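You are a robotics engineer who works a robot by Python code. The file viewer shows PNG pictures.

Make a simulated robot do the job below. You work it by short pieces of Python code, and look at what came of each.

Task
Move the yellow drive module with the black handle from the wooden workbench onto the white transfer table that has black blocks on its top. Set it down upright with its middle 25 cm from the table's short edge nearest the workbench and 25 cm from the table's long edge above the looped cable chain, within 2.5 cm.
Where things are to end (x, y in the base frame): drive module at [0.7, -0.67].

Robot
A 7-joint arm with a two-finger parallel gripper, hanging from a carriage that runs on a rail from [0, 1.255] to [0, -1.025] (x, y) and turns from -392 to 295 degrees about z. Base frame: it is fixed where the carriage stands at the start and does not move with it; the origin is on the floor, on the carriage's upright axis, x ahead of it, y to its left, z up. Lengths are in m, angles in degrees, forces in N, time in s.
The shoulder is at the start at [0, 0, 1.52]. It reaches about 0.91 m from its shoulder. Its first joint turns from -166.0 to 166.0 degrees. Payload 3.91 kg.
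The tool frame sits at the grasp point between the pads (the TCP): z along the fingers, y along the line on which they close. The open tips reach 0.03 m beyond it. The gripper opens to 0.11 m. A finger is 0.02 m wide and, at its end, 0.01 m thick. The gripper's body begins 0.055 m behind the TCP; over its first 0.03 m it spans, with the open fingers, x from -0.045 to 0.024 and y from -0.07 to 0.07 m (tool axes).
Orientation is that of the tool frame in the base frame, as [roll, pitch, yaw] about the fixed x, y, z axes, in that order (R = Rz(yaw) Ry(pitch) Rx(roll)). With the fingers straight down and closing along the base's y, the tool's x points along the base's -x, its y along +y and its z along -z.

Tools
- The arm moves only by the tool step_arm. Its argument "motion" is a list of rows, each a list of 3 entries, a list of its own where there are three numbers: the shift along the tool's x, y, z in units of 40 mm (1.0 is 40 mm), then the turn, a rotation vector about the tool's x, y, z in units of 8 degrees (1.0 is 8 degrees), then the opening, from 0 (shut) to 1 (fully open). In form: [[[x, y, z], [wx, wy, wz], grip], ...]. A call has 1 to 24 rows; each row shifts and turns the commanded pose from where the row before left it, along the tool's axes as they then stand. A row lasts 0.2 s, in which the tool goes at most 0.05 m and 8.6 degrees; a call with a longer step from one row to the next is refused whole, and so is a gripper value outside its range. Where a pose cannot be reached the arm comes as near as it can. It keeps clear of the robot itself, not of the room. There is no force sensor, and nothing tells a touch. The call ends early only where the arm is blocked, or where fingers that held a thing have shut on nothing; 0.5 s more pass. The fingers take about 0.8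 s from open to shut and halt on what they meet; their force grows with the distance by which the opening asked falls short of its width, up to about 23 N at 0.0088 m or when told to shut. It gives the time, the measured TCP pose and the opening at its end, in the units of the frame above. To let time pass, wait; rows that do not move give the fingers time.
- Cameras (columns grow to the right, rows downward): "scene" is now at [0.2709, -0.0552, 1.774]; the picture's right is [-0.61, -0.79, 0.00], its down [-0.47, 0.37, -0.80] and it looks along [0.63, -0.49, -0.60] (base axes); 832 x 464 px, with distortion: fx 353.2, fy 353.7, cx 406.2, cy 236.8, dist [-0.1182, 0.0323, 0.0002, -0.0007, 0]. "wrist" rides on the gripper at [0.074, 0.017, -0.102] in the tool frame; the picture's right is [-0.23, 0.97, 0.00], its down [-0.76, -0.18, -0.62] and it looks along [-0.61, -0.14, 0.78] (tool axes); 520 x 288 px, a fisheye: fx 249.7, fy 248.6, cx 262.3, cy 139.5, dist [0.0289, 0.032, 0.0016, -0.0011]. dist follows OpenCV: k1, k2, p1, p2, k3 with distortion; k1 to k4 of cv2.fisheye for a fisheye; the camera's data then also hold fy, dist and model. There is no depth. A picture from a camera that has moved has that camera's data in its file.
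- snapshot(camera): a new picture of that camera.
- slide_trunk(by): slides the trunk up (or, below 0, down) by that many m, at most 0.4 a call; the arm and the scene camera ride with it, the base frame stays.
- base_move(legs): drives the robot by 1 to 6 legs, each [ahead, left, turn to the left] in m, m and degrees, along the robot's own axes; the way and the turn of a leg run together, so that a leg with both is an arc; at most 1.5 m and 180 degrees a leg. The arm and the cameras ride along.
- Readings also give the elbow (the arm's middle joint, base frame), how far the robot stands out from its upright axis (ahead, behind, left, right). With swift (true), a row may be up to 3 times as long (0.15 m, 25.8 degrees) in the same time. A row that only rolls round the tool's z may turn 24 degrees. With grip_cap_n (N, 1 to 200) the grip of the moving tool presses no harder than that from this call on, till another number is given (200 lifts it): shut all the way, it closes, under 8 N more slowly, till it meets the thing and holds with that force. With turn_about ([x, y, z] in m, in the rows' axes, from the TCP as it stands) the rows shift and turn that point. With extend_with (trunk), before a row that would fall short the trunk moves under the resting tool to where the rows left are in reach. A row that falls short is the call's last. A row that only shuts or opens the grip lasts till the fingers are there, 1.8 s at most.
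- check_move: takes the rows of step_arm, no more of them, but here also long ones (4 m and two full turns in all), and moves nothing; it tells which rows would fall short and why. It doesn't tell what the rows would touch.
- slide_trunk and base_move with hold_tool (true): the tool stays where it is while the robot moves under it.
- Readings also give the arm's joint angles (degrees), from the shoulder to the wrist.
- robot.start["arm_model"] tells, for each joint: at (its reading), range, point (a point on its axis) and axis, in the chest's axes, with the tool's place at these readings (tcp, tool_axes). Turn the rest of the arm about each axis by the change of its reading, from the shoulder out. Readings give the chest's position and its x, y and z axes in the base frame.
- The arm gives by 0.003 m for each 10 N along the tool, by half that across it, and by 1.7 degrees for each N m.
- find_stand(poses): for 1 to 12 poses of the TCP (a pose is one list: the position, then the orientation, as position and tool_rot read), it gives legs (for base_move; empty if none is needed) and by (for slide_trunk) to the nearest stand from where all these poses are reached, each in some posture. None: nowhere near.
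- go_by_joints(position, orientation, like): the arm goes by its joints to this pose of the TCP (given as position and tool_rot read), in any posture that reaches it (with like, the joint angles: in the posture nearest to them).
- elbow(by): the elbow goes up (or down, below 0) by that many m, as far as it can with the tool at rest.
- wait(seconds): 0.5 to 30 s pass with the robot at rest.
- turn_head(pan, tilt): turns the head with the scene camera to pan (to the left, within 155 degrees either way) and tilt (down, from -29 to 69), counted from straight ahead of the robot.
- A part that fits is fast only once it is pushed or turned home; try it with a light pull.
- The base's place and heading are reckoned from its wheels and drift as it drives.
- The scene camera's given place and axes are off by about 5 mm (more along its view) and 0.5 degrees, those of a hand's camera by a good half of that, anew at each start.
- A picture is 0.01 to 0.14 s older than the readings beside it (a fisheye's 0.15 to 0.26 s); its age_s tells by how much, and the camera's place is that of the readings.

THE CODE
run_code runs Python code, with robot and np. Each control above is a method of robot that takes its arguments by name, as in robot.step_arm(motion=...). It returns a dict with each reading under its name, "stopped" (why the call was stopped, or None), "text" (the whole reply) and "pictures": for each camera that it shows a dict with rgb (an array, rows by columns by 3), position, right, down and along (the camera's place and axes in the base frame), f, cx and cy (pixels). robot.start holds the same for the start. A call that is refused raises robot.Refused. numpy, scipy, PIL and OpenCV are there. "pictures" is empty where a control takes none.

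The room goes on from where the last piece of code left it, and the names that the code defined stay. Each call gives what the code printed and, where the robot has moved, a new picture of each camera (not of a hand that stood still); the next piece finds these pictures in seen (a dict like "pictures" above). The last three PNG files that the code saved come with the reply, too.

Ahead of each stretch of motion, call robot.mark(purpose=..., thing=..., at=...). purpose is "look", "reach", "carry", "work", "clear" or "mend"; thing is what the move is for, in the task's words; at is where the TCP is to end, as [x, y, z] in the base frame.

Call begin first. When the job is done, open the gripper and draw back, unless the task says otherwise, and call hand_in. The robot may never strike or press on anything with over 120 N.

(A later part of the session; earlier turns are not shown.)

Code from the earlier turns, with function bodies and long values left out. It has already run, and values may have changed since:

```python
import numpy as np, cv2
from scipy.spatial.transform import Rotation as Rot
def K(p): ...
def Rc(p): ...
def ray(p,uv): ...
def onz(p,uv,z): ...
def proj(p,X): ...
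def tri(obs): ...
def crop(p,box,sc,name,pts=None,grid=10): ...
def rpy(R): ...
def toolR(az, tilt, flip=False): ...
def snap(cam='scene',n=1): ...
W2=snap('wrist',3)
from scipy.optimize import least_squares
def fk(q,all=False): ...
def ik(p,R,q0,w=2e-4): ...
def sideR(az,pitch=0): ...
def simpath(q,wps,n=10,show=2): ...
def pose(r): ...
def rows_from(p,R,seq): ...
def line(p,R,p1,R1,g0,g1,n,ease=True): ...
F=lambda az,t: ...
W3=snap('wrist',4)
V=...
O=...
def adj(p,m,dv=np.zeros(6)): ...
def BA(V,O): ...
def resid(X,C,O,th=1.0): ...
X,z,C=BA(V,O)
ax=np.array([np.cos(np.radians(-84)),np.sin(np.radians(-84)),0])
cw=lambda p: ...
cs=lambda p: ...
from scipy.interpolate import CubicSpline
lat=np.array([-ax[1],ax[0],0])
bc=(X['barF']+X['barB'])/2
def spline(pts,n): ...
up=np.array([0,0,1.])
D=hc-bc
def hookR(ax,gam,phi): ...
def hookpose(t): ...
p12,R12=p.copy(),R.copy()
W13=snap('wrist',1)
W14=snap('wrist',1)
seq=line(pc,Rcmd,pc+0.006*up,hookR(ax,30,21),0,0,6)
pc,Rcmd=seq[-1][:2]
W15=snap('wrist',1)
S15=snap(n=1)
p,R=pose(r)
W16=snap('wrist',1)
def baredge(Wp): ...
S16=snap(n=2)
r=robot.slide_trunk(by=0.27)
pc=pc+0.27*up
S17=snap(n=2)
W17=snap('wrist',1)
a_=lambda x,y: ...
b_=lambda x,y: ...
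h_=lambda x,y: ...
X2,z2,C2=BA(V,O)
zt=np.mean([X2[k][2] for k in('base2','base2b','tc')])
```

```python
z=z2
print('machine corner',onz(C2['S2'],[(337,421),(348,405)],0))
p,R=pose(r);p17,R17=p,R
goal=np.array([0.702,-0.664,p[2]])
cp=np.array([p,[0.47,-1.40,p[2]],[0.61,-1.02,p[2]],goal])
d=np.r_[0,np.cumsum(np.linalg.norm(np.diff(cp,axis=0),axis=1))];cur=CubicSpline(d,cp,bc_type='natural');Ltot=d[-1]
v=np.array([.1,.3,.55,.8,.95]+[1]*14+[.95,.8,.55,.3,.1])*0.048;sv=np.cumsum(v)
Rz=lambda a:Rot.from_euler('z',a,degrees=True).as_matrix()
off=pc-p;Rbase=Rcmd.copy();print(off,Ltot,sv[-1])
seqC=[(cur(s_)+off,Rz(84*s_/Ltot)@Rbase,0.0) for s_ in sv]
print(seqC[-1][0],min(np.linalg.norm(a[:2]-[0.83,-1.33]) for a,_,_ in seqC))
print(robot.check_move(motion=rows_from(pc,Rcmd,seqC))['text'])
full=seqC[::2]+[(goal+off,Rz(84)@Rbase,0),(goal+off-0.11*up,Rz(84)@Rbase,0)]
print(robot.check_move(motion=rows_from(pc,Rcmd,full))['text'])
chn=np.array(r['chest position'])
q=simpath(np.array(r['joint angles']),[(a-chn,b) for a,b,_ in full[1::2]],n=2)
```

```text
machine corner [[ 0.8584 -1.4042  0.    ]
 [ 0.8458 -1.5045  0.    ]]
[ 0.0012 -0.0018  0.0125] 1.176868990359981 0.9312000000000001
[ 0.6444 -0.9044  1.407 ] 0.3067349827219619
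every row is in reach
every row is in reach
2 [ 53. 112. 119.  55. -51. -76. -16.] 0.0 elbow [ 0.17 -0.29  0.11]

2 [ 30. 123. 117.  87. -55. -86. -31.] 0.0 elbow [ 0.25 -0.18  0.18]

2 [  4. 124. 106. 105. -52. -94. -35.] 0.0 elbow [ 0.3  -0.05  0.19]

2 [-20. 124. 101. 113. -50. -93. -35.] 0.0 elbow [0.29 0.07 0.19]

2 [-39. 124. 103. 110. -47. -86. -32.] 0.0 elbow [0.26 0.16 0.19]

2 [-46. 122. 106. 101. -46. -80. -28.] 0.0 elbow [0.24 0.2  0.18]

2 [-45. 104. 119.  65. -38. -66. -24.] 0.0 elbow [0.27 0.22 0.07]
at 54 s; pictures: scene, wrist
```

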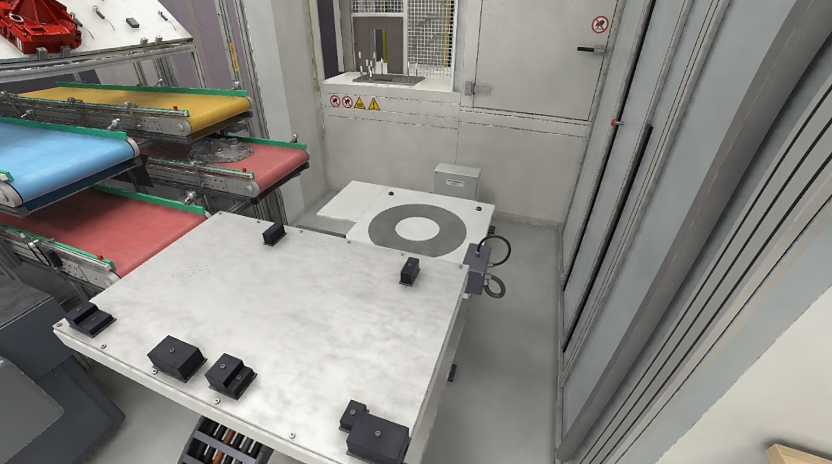

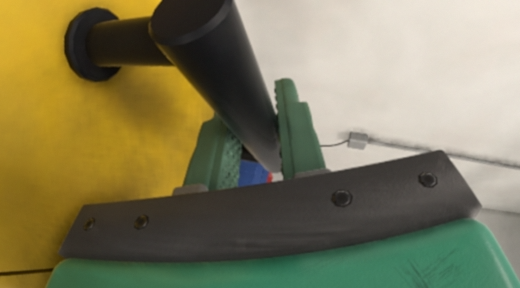

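```python
robot.mark(purpose="carry",thing="yellow drive module",at=[0.702,-0.664,1.30])
r=robot.elbow(by=-0.06);print(r['text'])
q=simpath(np.array(r['joint angles']),[(a-chn,b) for a,b,_ in full[1::2]],n=2)
ck=robot.check_move(motion=rows_from(pc,Rcmd,seqC))['text'];print(ck)
be=baredge(snap('wrist',1));print(be)
if ck.startswith('every') and np.abs(be-baredge(W17)).max()<3 and r['elbow'][2]<1.44 and np.linalg.norm(pose(r)[0]-p17)<0.006:
    r=robot.step_arm(motion=rows_from(pc,Rcmd,seqC));print(r['text']);pc,Rcmd=seqC[-1][:2]
    S18=snap(n=2);W18=snap('wrist',1);print(baredge(W18))
    p,R=pose(r);print(p-pc)
    crop(S18,(0,0,832,464),2,'a.png',grid=20)
```

```text
clock: 55.6
position: [0.3027, -1.7669, 1.3961]
tool_rot: [108.9, 9.6, 67.5]
gripper_width: 0.0209
joint angles: [58.1, 94.2, 83.8, 42.2, -18.9, -78.1, 1.6]
elbow: [0.1579, -1.3436, 1.4213]
trunk travel left (down, up): [-0.312, 0.268]
robot x, y, heading: [-0.0012, -1.0223, 0.0]
stands out: [0.342, 0.099, 0.121, 0.766]
chest position: [-0.0011, -1.0193, 1.3908]
chest axes: [[1.0, -0.0029, -0.0013], [0.0029, 1.0, 0.0031], [0.0013, -0.0031, 1.0]]
head pan, tilt: [20.1, 35.0]
2 [ 50.  95.  83.  55. -19. -86.  -1.] 0.0 elbow [ 0.2  -0.3   0.03]

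2 [  25.   94.   81.   87.  -20. -105.   -6.] 0.0 elbow [ 0.3  -0.18  0.03]

2 [   2.   92.   79.  105.  -20. -114.   -8.] 0.0 elbow [ 0.35 -0.05  0.02]

2 [ -20.   91.   78.  113.  -21. -113.   -6.] 0.0 elbow [0.35 0.09 0.01]

2 [ -39.   89.   77.  110.  -19. -106.   -2.] 0.0 elbow [0.3  0.19 0.  ]

2 [-47.  89.  77. 101. -18. -98.   0.] 0.0 elbow [0.27 0.23 0.  ]

2 [-49.  83.  83.  65. -10. -75.  -2.] 0.0 elbow [ 0.26  0.24 -0.04]

every row is in reach
[ 79.14  63.96  64.25 180.85 199.62]
clock: 61.0
position: [0.6443, -0.9054, 1.397]
tool_rot: [109.2, 10.2, 134.3]
gripper_width: 0.0209
joint angles: [-47.8, 89.7, 78.5, 100.6, -19.5, -97.1, -1.3]
elbow: [0.2687, -0.7818, 1.3943]
joints allow a turn about the tool's z of: [80.0, -290.0]
trunk travel left (down, up): [-0.312, 0.268]
robot x, y, heading: [-0.0012, -1.0223, 0.0]
stands out: [0.674, 0.102, 0.314, 0.101]
chest position: [-0.0028, -1.0223, 1.39]
chest axes: [[1.0, -0.003, -0.0027], [0.003, 1.0, -0.0005], [0.0027, 0.0005, 1.0]]
head pan, tilt: [20.1, 35.0]
[ 77.14  66.54  67.57 176.01 196.98]
[-0.0001 -0.001  -0.01  ]
at 61 s; pictures: scene, wrist, a.png
```

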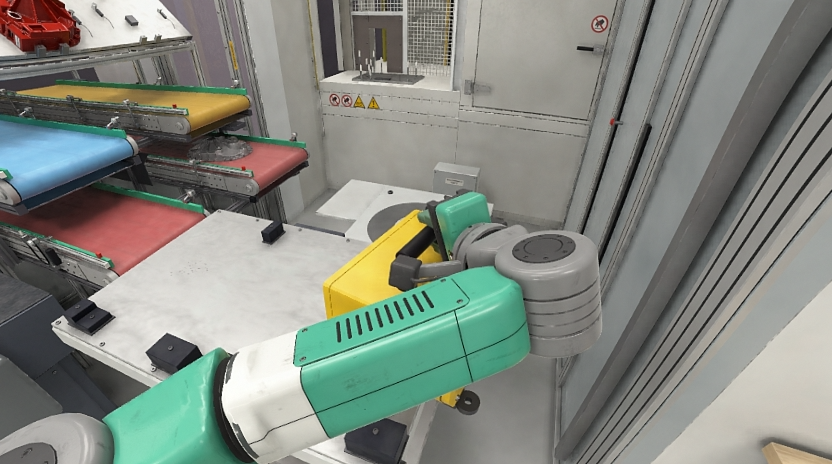

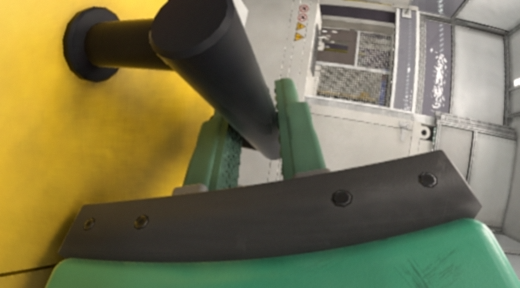

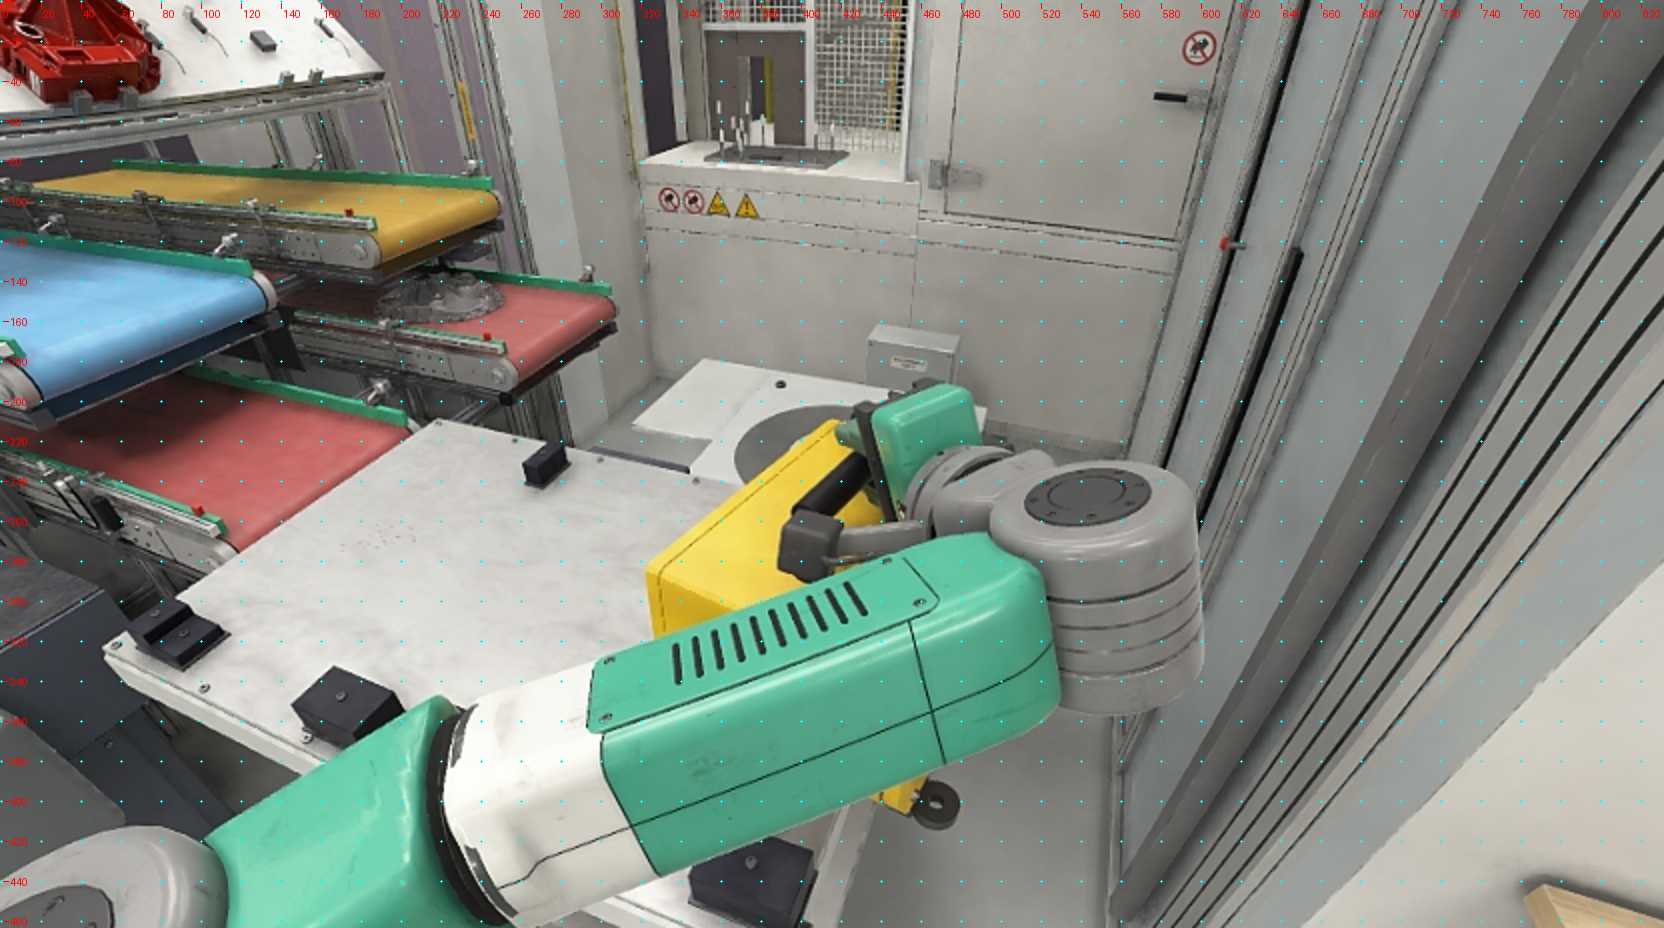

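```python
crop(W18,(40,0,340,200),5,'b.png',grid=20)
crop(S18,(300,190,500,430),5,'a.png',grid=20)
B=np.array([ax,lat,up]).T
Mo={k:B.T@(X[k]-bc) for k in('tip','boss','barF','barB','postF','cFL','cFR','cBL','cBR','footL','footR','bR','bL','bTR','bTL','bBR','bBL')}
def fitpose(obs,p0,yaw0):
    def T(x):return x[:3],Rot.from_euler('xyz',x[3:],degrees=True).as_matrix()
    def f(x):
        t,Rm=T(x);return np.concatenate([(proj(c,t+Rm@Mo[k])-uv)/sg for c,k,uv,sg in obs]+[(x[:3]-p0)/0.03,x[3:5]/10])
    so=least_squares(f,np.r_[p0,0,0,yaw0],x_scale=[.01]*3+[3]*3);return so.x,so.fun[:-5].round(1)
x18,e=fitpose([(cs(S18),'cFL',(322.5,283),1),(cs(S18),'cBL',(415.5,208.8),1),(cs(S18),'footR',(468,400.5),1),(cw(W18),'barF',(194,17),4),(cw(W18),'barB',(272,145),3),(cw(W18),'postF',(97,44),3)],p,-20)
print(x18,e,'bar centre in tool',R.T@(x18[:3]-p),'planned yaw',-84+84*sv[-1]/Ltot)
```

```text
[  0.6425  -0.8987   1.3943  -0.7486   3.906  -10.7574] [-0.7 -0.3 -0.2 -0.2  0.4  0.4 -0.8  0.  -0.1  0.2  0.9  0.2] bar centre in tool [ 0.0065 -0.0004  0.0037] planned yaw -17.534827885919725
at 61 s; pictures: b.png, a.png
```

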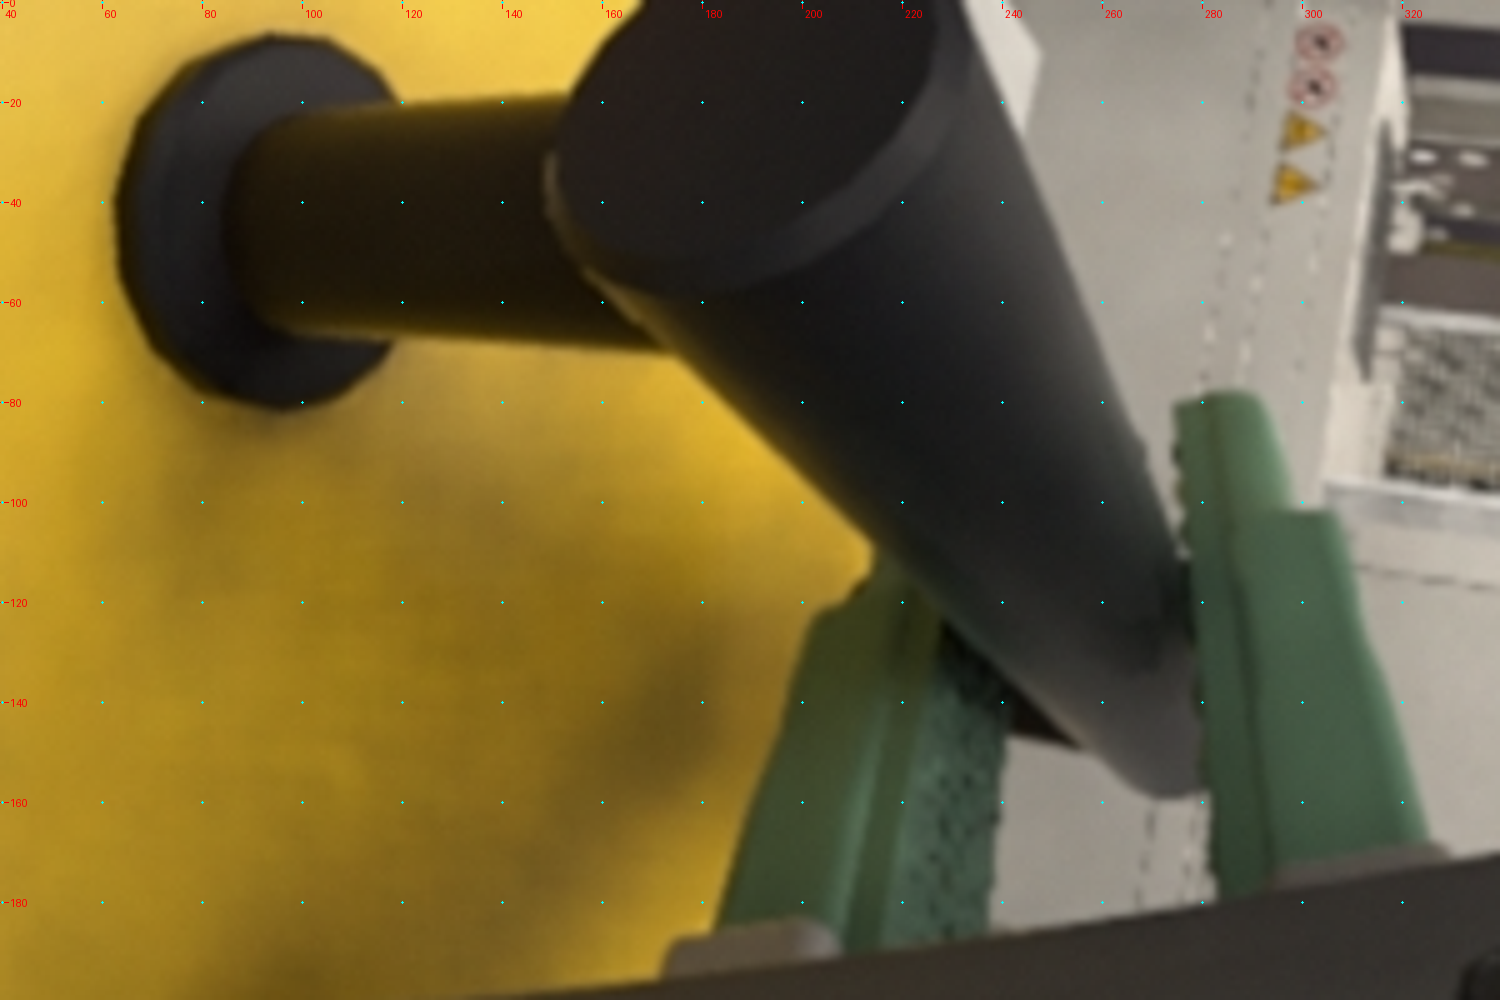

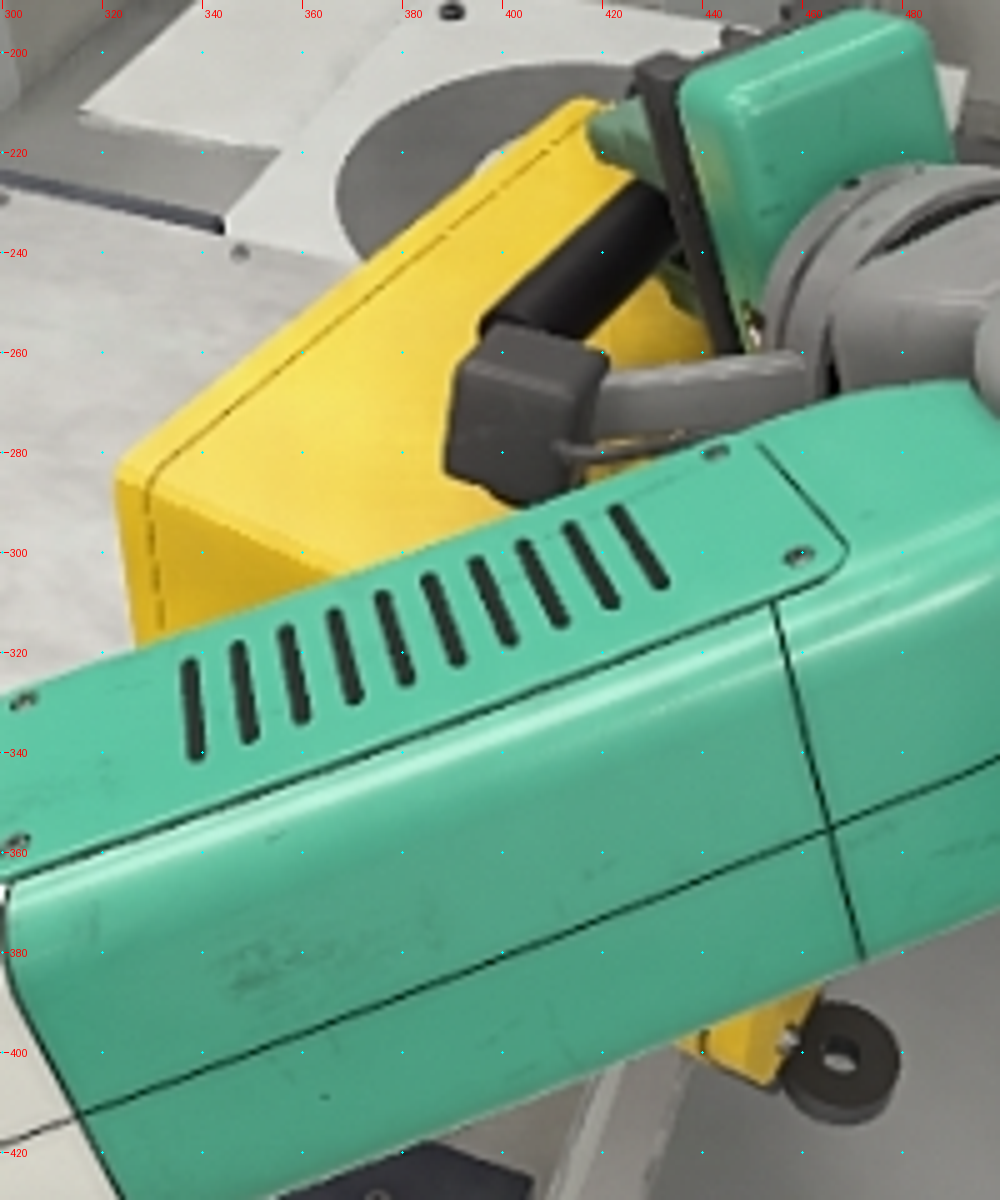

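```python
Y,e=tri([(C2['W2'],(26,165)),(C2['W3'],(88,151))]);print('rear thing',B.T@(Y-bc),e)
crop(W3,(70,120,130,185),14,'a.png',pts=proj(C2['W3'],[bc+B@np.array([a,0,-0.15]) for a in(0.125,0.15,0.175)]))
crop(W2,(5,140,60,195),16,'b.png',pts=proj(C2['W2'],[bc+B@np.array([a,0,-0.15]) for a in(0.125,0.15,0.175)]))
k5=onz(C2['S17'],[b_(1197,343),b_(1235,350),b_(1260,298)],zt);print('k5',k5,onz(C2['S16'],[a_(1194,198),a_(1239,203),a_(1271,165)],zt))
print('k1',onz(C2['S17'],[b_(1053,689),b_(1097,699)],1.118),onz(C2['S17'],[b_(1227,770)],1.135))
blk=np.array([[x_,y_] for x_ in np.linspace(k5[0,0],k5[2,0],15) for y_ in np.linspace(k5[0,1],k5[1,1],8)])
for yw in(-30,-20,-15,-10,0,10,20,30):
    R2=Rz(yw)[:2,:2];c=np.array([0.702,-0.664])-R2@[0.004,0];b=(blk-c)@R2
    dbox=lambda lo,hi:np.linalg.norm(np.maximum(0,np.maximum(np.array(lo)-b,b-np.array(hi))),axis=1).min().round(3)
    print(yw,'feet',dbox([-.08,-.121],[.138,.121]),'rear thing',dbox([.12,-.06],[.165,.06]))
```

```text
rear thing [ 0.2317 -0.0816 -0.1977] [array([0.2, 0.8]), array([-0.2, -1. ])]
k5 [[ 0.8441 -0.7717  1.0949]
 [ 0.8466 -0.8017  1.0949]
 [ 0.9113 -0.8006  1.0949]] [[ 0.8434 -0.7724  1.0949]
 [ 0.8459 -0.801   1.0949]
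 [ 0.9086 -0.802   1.0949]]
k1 [[ 0.5383 -0.8057  1.118 ]
 [ 0.5414 -0.8301  1.118 ]] [ 0.5204 -0.9104  1.135 ]
-30 feet 0.043 rear thing 0.016
-20 feet 0.036 rear thing 0.009
-15 feet 0.031 rear thing 0.008
-10 feet 0.025 rear thing 0.021
0 feet 0.008 rear thing 0.048
10 feet 0.01 rear thing 0.071
20 feet 0.029 rear thing 0.092
30 feet 0.043 rear thing 0.114
at 61 s; pictures: a.png, b.png
```

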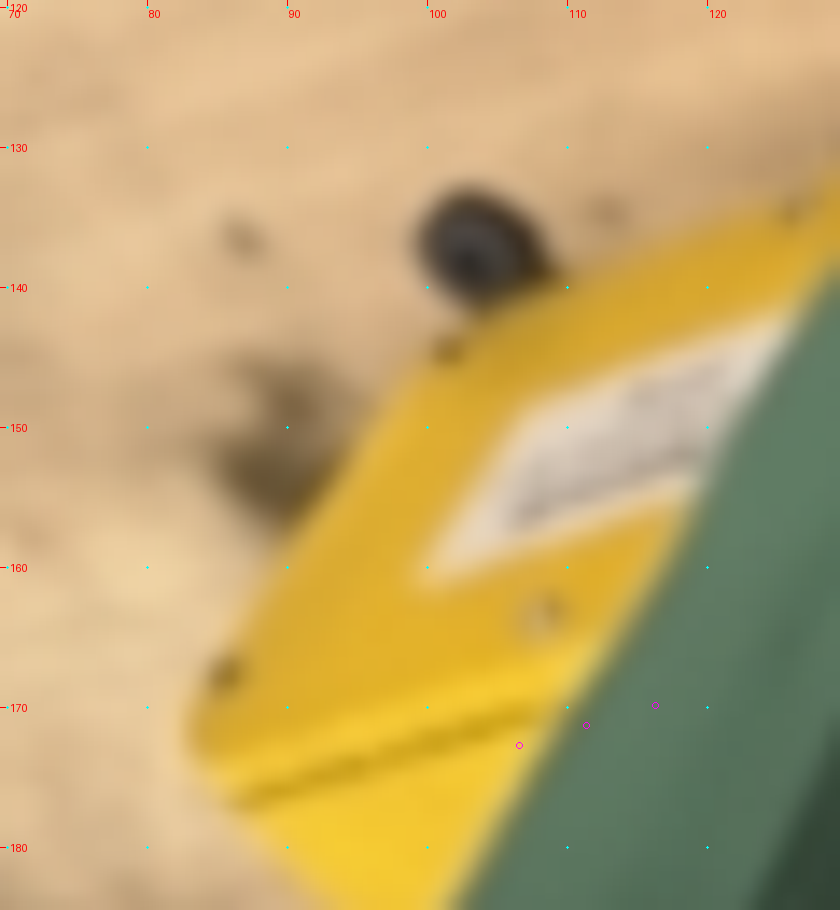

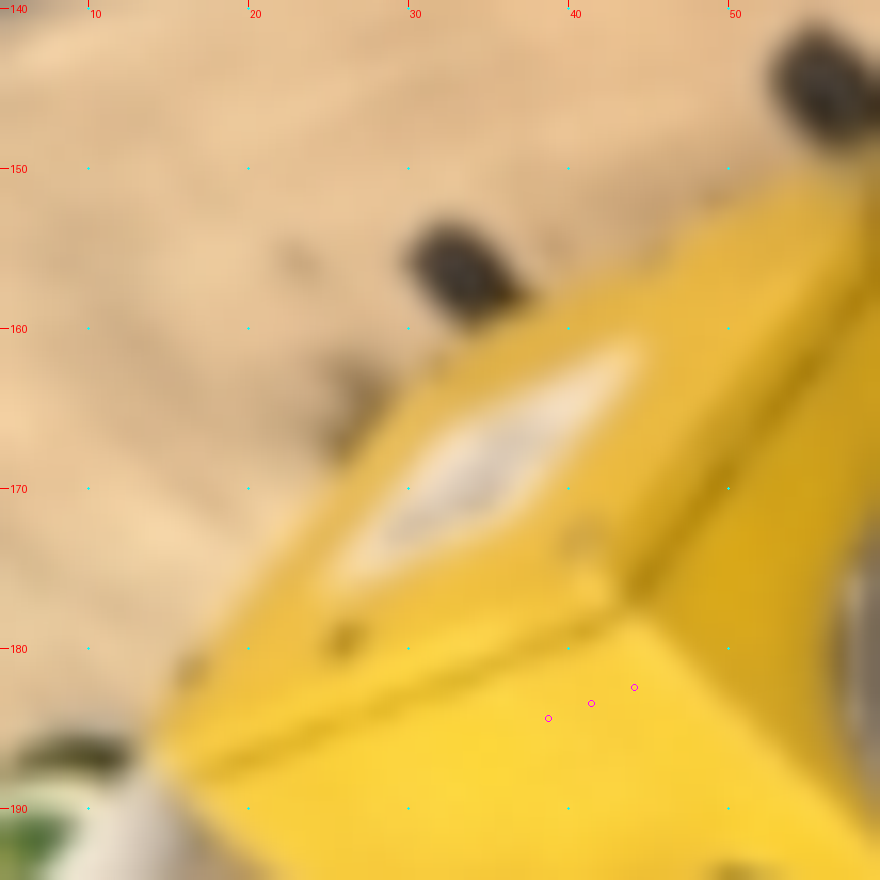

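```python
def onside(c,uv,l=-0.091):
    d=B.T@ray(c,uv);o=B.T@(c['position']-bc);return (o+d*(l-o[1])/d[1]).round(3)
for uv in[(82.5,172),(85.5,167.5),(90,158),(99,144.5),(101.5,144.5),(110,138.5),(126,134.5),(140,128),(108.3,163.3)]:print('W3',uv,onside(C2['W3'],uv))
for uv in[(13.5,186),(16.5,181.3),(25,170),(32,162.5),(38,158.5),(56,150),(26,179.5),(41,173),(42,177)]:print('W2',uv,onside(C2['W2'],uv))
```

```text
W3 (82.5, 172) [ 0.134 -0.091 -0.055]
W3 (85.5, 167.5) [ 0.134 -0.091 -0.074]
W3 (90, 158) [ 0.147 -0.091 -0.119]
W3 (99, 144.5) [ 0.15  -0.091 -0.186]
W3 (101.5, 144.5) [ 0.132 -0.091 -0.179]
W3 (110, 138.5) [ 0.103 -0.091 -0.197]
W3 (126, 134.5) [ 0.02  -0.091 -0.182]
W3 (140, 128) [-0.034 -0.091 -0.19 ]
W3 (108.3, 163.3) [ 0.017 -0.091 -0.057]
W2 (13.5, 186) [ 0.121 -0.091 -0.047]
W2 (16.5, 181.3) [ 0.132 -0.091 -0.073]
W2 (25, 170) [ 0.143 -0.091 -0.138]
W2 (32, 162.5) [ 0.131 -0.091 -0.178]
W2 (38, 158.5) [ 0.09  -0.091 -0.189]
W2 (56, 150) [-0.057 -0.091 -0.189]
W2 (26, 179.5) [ 0.019 -0.091 -0.057]
W2 (41, 173) [-0.096 -0.091 -0.06 ]
W2 (42, 177) [-0.136 -0.091 -0.032]
at 61 s; pictures: none, as the robot has not moved
```

```python
mid=np.array([0.702,-0.664]);yw=x18[5]
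barxy=mid-Rz(yw)[:2,:2]@[0.009,0]
dxy=barxy-x18[:2];print(dxy)
n=14;seq=[]
for i in range(1,n+1):
    t=i/n;a=3*t*t-2*t**3;u=max(0,(t-0.4)/0.6);b=3*u*u-2*u**3
    seq.append((pc+np.r_[dxy*a,-0.038*b],Rcmd,0.0))
print(robot.check_move(motion=rows_from(pc,Rcmd,seq+[(seq[-1][0]-0.075*up,Rcmd,0)]))['text'])
robot.mark(purpose="carry",thing="yellow drive module",at=(p+np.r_[dxy,1.30-p[2]]).round(3).tolist())
r=robot.step_arm(motion=rows_from(pc,Rcmd,seq));print(r['text']);pc,Rcmd=seq[-1][:2]
S19=snap(n=2);W19=snap('wrist',1);print(baredge(W19))
p,R=pose(r);print(p-pc)
Rm=Rot.from_euler('xyz',x18[3:],degrees=True).as_matrix();t_=x18[:3]+np.r_[dxy,-0.04]
crop(S19,(180,170,420,400),5,'a.png',grid=20,pts=proj(cs(S19),[t_+Rm@Mo[k] for k in('footL','footR','barF','barB','cFL','cFR','cBL','cBR','tip','postF')]))
crop(W19,(40,0,340,200),5,'b.png',grid=20)
```

```text
[0.0507 0.2364]
every row is in reach
clock: 64.1
position: [0.694, -0.6693, 1.3591]
tool_rot: [109.1, 10.5, 134.2]
gripper_width: 0.0209
joint angles: [-59.5, 86.3, 78.9, 76.5, -20.7, -62.8, 11.1]
elbow: [0.2123, -0.7329, 1.3724]
joints allow a turn about the tool's z of: [120.0, -360.0]
trunk travel left (down, up): [-0.312, 0.268]
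robot x, y, heading: [-0.0012, -1.0223, 0.0]
stands out: [0.724, 0.099, 0.386, 0.098]
chest position: [-0.003, -1.0235, 1.3886]
chest axes: [[1.0, -0.003, -0.0029], [0.003, 1.0, -0.0015], [0.0029, 0.0015, 1.0]]
head pan, tilt: [20.1, 35.0]
[ 78.49  68.8   70.05 178.14 196.37]
[-0.0011 -0.0013 -0.0099]
at 64 s; pictures: scene, wrist, a.png, b.png
```

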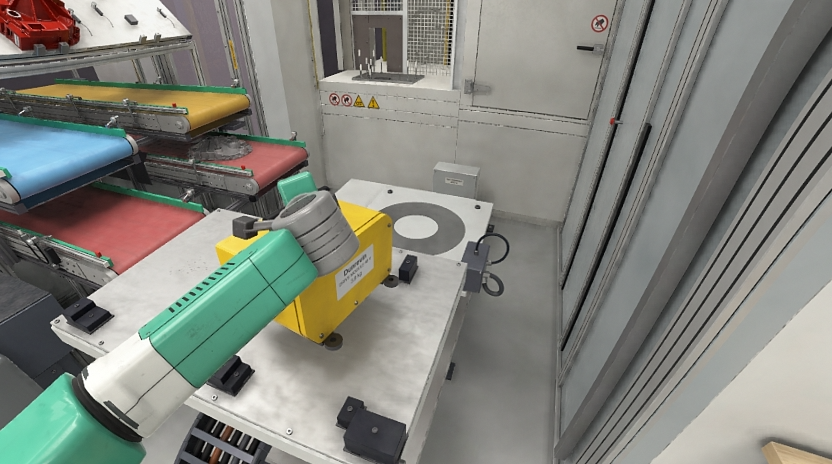

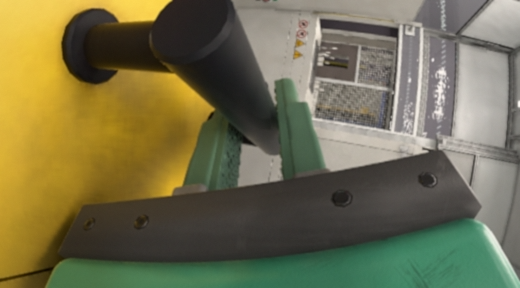

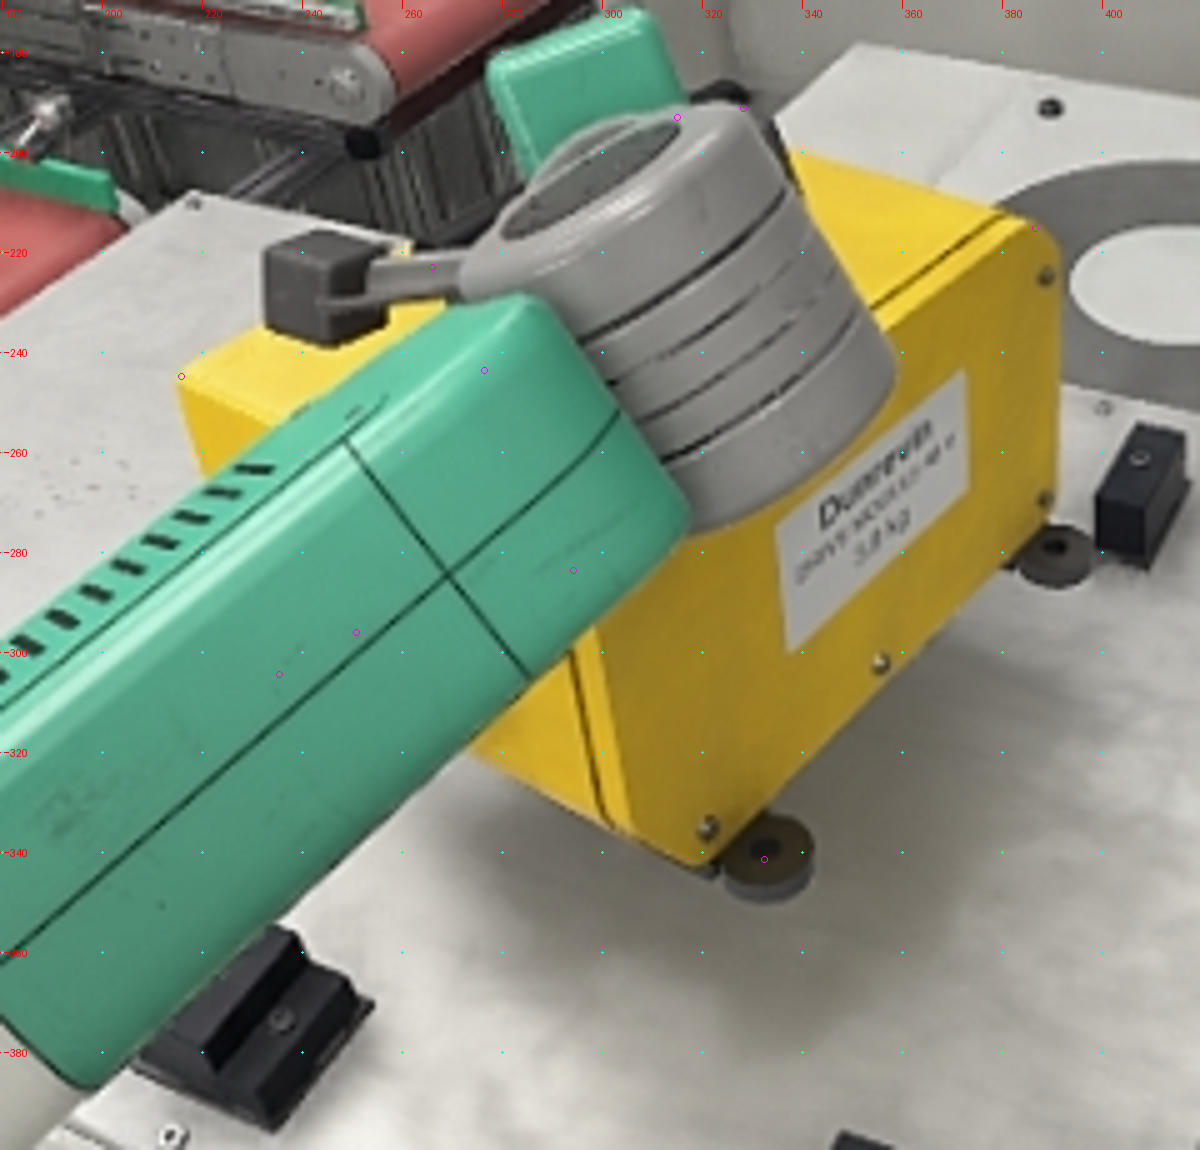

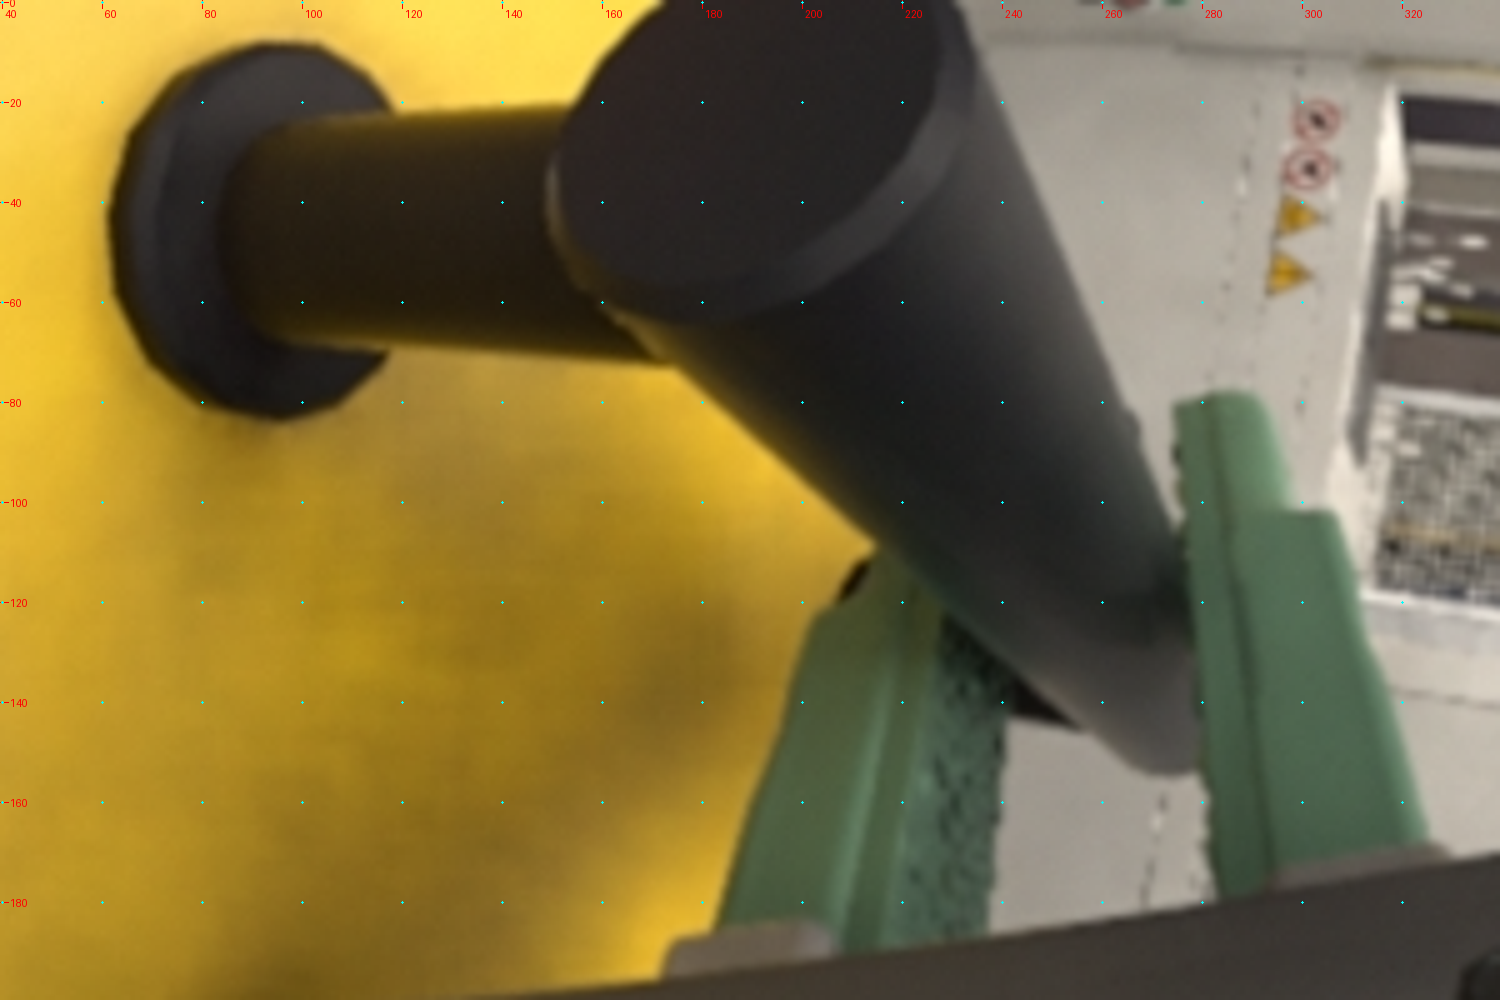

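```python
Mo['footRB']=np.array([0.122,-0.105,Mo['footR'][2]])
x19,e=fitpose([(cs(S19),'cFL',(214.8,244),1),(cs(S19),'cBR',(386,214.5),1.5),(cs(S19),'footR',(332.8,339.3),1),(cs(S19),'footRB',(390.5,279),1),(cw(W19),'barF',(193,20),4),(cw(W19),'barB',(272,140.5),3),(cw(W19),'postF',(96,45.5),3)],p,-10)
print(x19,e,'bar centre in tool',R.T@(x19[:3]-p))
Rm=Rot.from_euler('xyz',x19[3:],degrees=True).as_matrix();Rl=Rz(x19[5])@Rm.T
barxy=mid-Rz(x19[5])[:2,:2]@[0.009,0];dxy=barxy-x19[:2];print(dxy)
b=(blk-barxy)@Rz(x19[5])[:2,:2];print('clearance',np.linalg.norm(np.maximum(0,np.maximum(np.array([-.08,-.121])-b,b-np.array([.143,.121]))),axis=1).min())
pend=np.r_[pc[:2]+dxy,1.2985]
assert np.linalg.norm(dxy)<0.01 and -16<x19[5]<-6
seq=[];rv=Rot.from_matrix(Rl).as_rotvec()
for f_,g_ in zip([.04,.15,.31,.47,.6,.7,.78,.85,.91,.96,1],[0,0,0,0,0,.1,.35,.65,.9,1,1]):
    seq.append((pc+(pend-pc)*f_,Rot.from_rotvec(rv*g_).as_matrix()@Rcmd,0.0))
r=robot.step_arm(motion=rows_from(pc,Rcmd,seq));print(r['text']);pc,Rcmd=seq[-1][:2]
S20=snap(n=3);W20=snap('wrist',2)
p,R=pose(r);print(p-pc)
t_=np.r_[barxy,1.298]
crop(S20,(180,190,420,420),5,'a.png',grid=20,pts=proj(cs(S20),[t_+Rz(x19[5])@Mo[k] for k in('footRB','footR','barF','barB','cFL','cFR','cBL','cBR','tip','postF')]))
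crop(W20,(40,0,340,200),5,'b.png',grid=20)
```

```text
[ 0.6918 -0.6636  1.3582  0.4885  3.7947 -8.8547] [-0.4 -0.  -0.3 -0.9  0.4  0.4 -0.   0.8 -0.7  0.3  0.5  0.4  1.  -0.4] bar centre in tool [0.0056 0.0009 0.0022]
[0.0013 0.001 ]
clearance 0.023018945852839312
clock: 66.6
position: [0.6951, -0.6699, 1.2997]
tool_rot: [106.7, 13.2, 133.7]
gripper_width: 0.0209
joint angles: [-60.5, 79.2, 81.3, 77.7, -10.3, -59.3, 3.5]
elbow: [0.2044, -0.7354, 1.3287]
joints allow a turn about the tool's z of: [140.0, -360.0]
trunk travel left (down, up): [-0.312, 0.268]
robot x, y, heading: [-0.0012, -1.0223, 0.0]
stands out: [0.724, 0.098, 0.386, 0.097]
chest position: [-0.0021, -1.0223, 1.3906]
chest axes: [[1.0, -0.0029, -0.0021], [0.0029, 1.0, -0.001], [0.0021, 0.001, 1.0]]
head pan, tilt: [20.1, 35.0]
[-0.0012 -0.0029  0.0012]
at 67 s; pictures: scene, wrist, a.png, b.png
```

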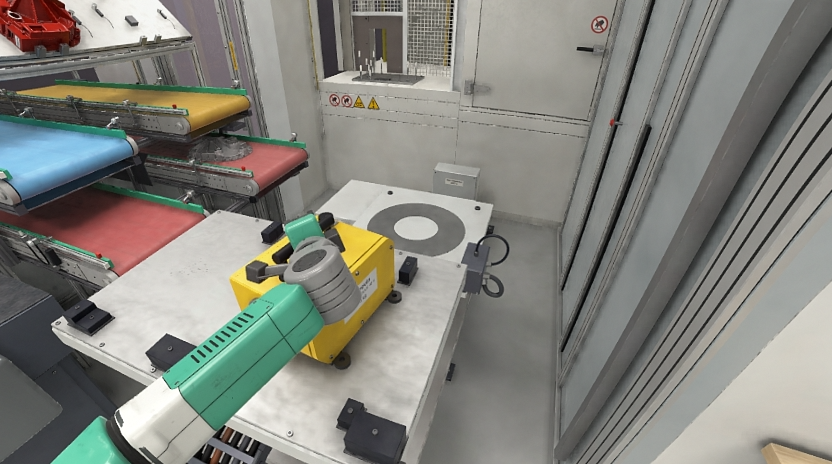

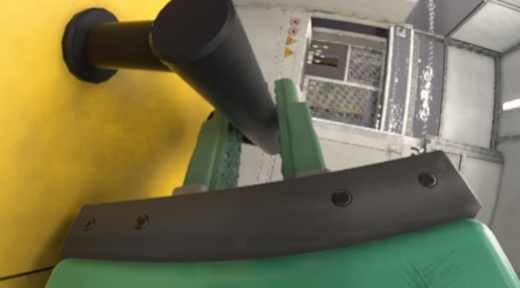

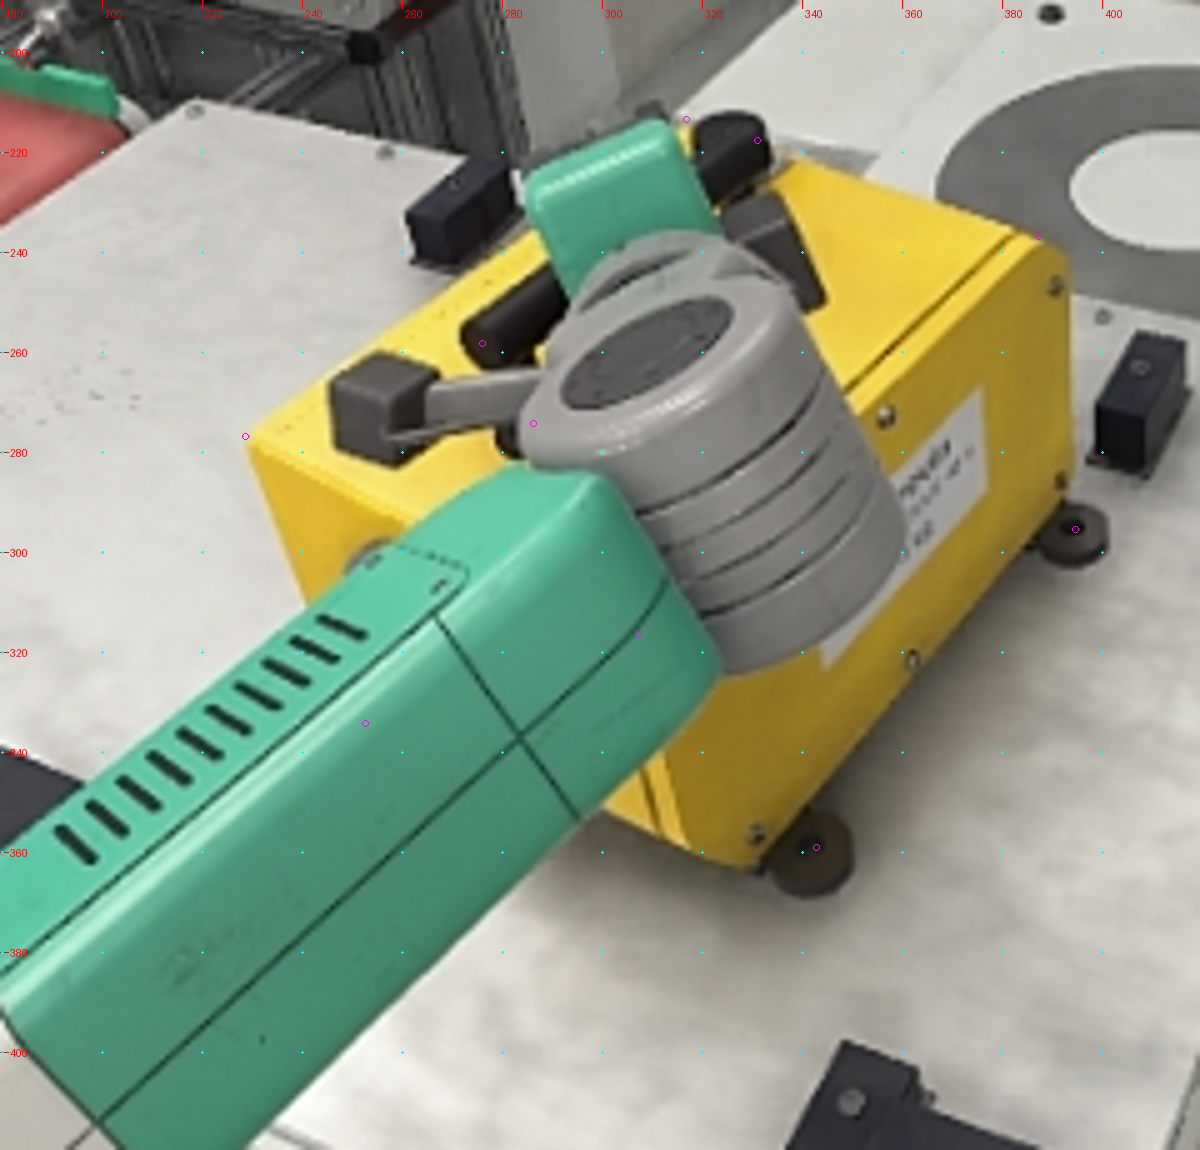

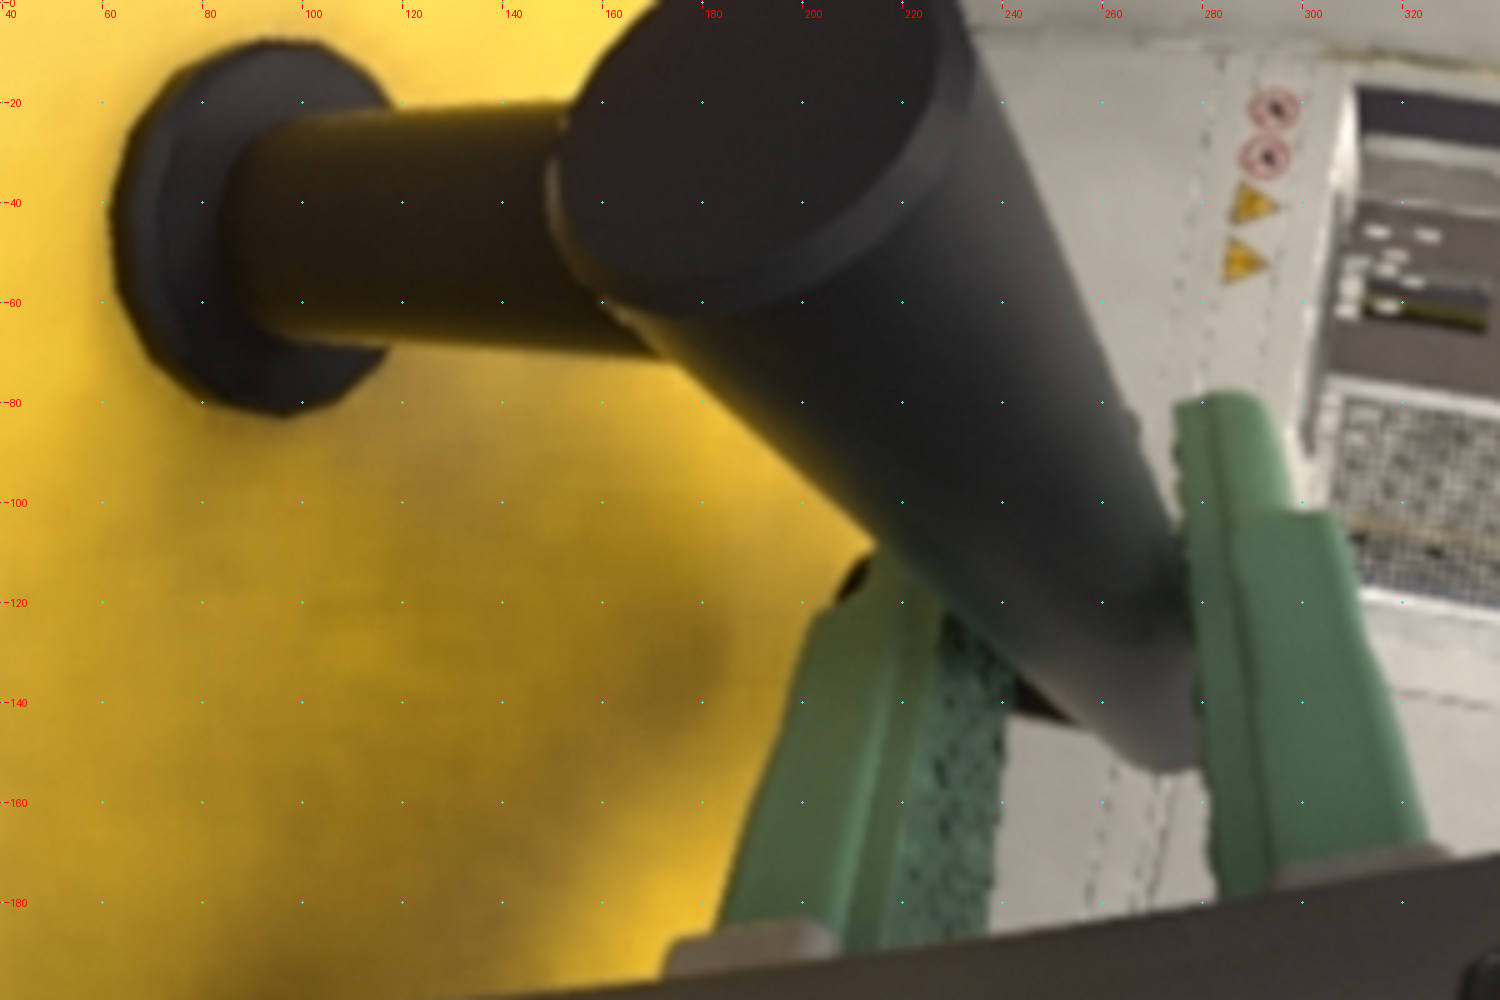

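```python
r=robot.wait(seconds=0.5);print(r['text'])
p,R=pose(r);print(p-pc,np.degrees(Rot.from_matrix(R@Rcmd.T).as_rotvec()))
S21=snap(n=3);W21=snap('wrist',2)
print(S20['along'],S21['along'],S19['along'])
x20,e=fitpose([(cs(S20),'cFL',(228.8,277),1),(cs(S20),'cBR',(387,236.3),1.5),(cs(S20),'footR',(341.8,358.8),1),(cs(S20),'footRB',(394,295.3),1),(cs(S20),'barF',(275.7,258),1.5)],p,-10);print(x20,e)
```

```text
clock: 67.1
position: [0.6951, -0.6699, 1.2997]
tool_rot: [106.7, 13.2, 133.7]
gripper_width: 0.0209
joint angles: [-60.5, 79.2, 81.3, 77.8, -10.4, -59.4, 3.6]
elbow: [0.2061, -0.7326, 1.3299]
trunk travel left (down, up): [-0.312, 0.268]
robot x, y, heading: [-0.0012, -1.0223, 0.0]
stands out: [0.724, 0.098, 0.386, 0.097]
chest position: [-0.0018, -1.0222, 1.3902]
chest axes: [[1.0, -0.003, -0.0018], [0.003, 1.0, -0.0009], [0.0018, 0.0009, 1.0]]
head pan, tilt: [20.1, 35.0]
[-0.0012 -0.0029  0.0012] [ 0.1443  0.4863 -0.1121]
[ 0.7694  0.2783 -0.575 ] [ 0.7695  0.2784 -0.5747] [ 0.7689  0.278  -0.5758]
[ 0.694  -0.6609  1.2966  0.1218 -0.1388 -8.986 ] [-0.2 -0.3 -0.2  0.4  0.4 -0.2  0.1  0.  -0.1  0.2]
at 67 s; pictures: scene, wrist
```

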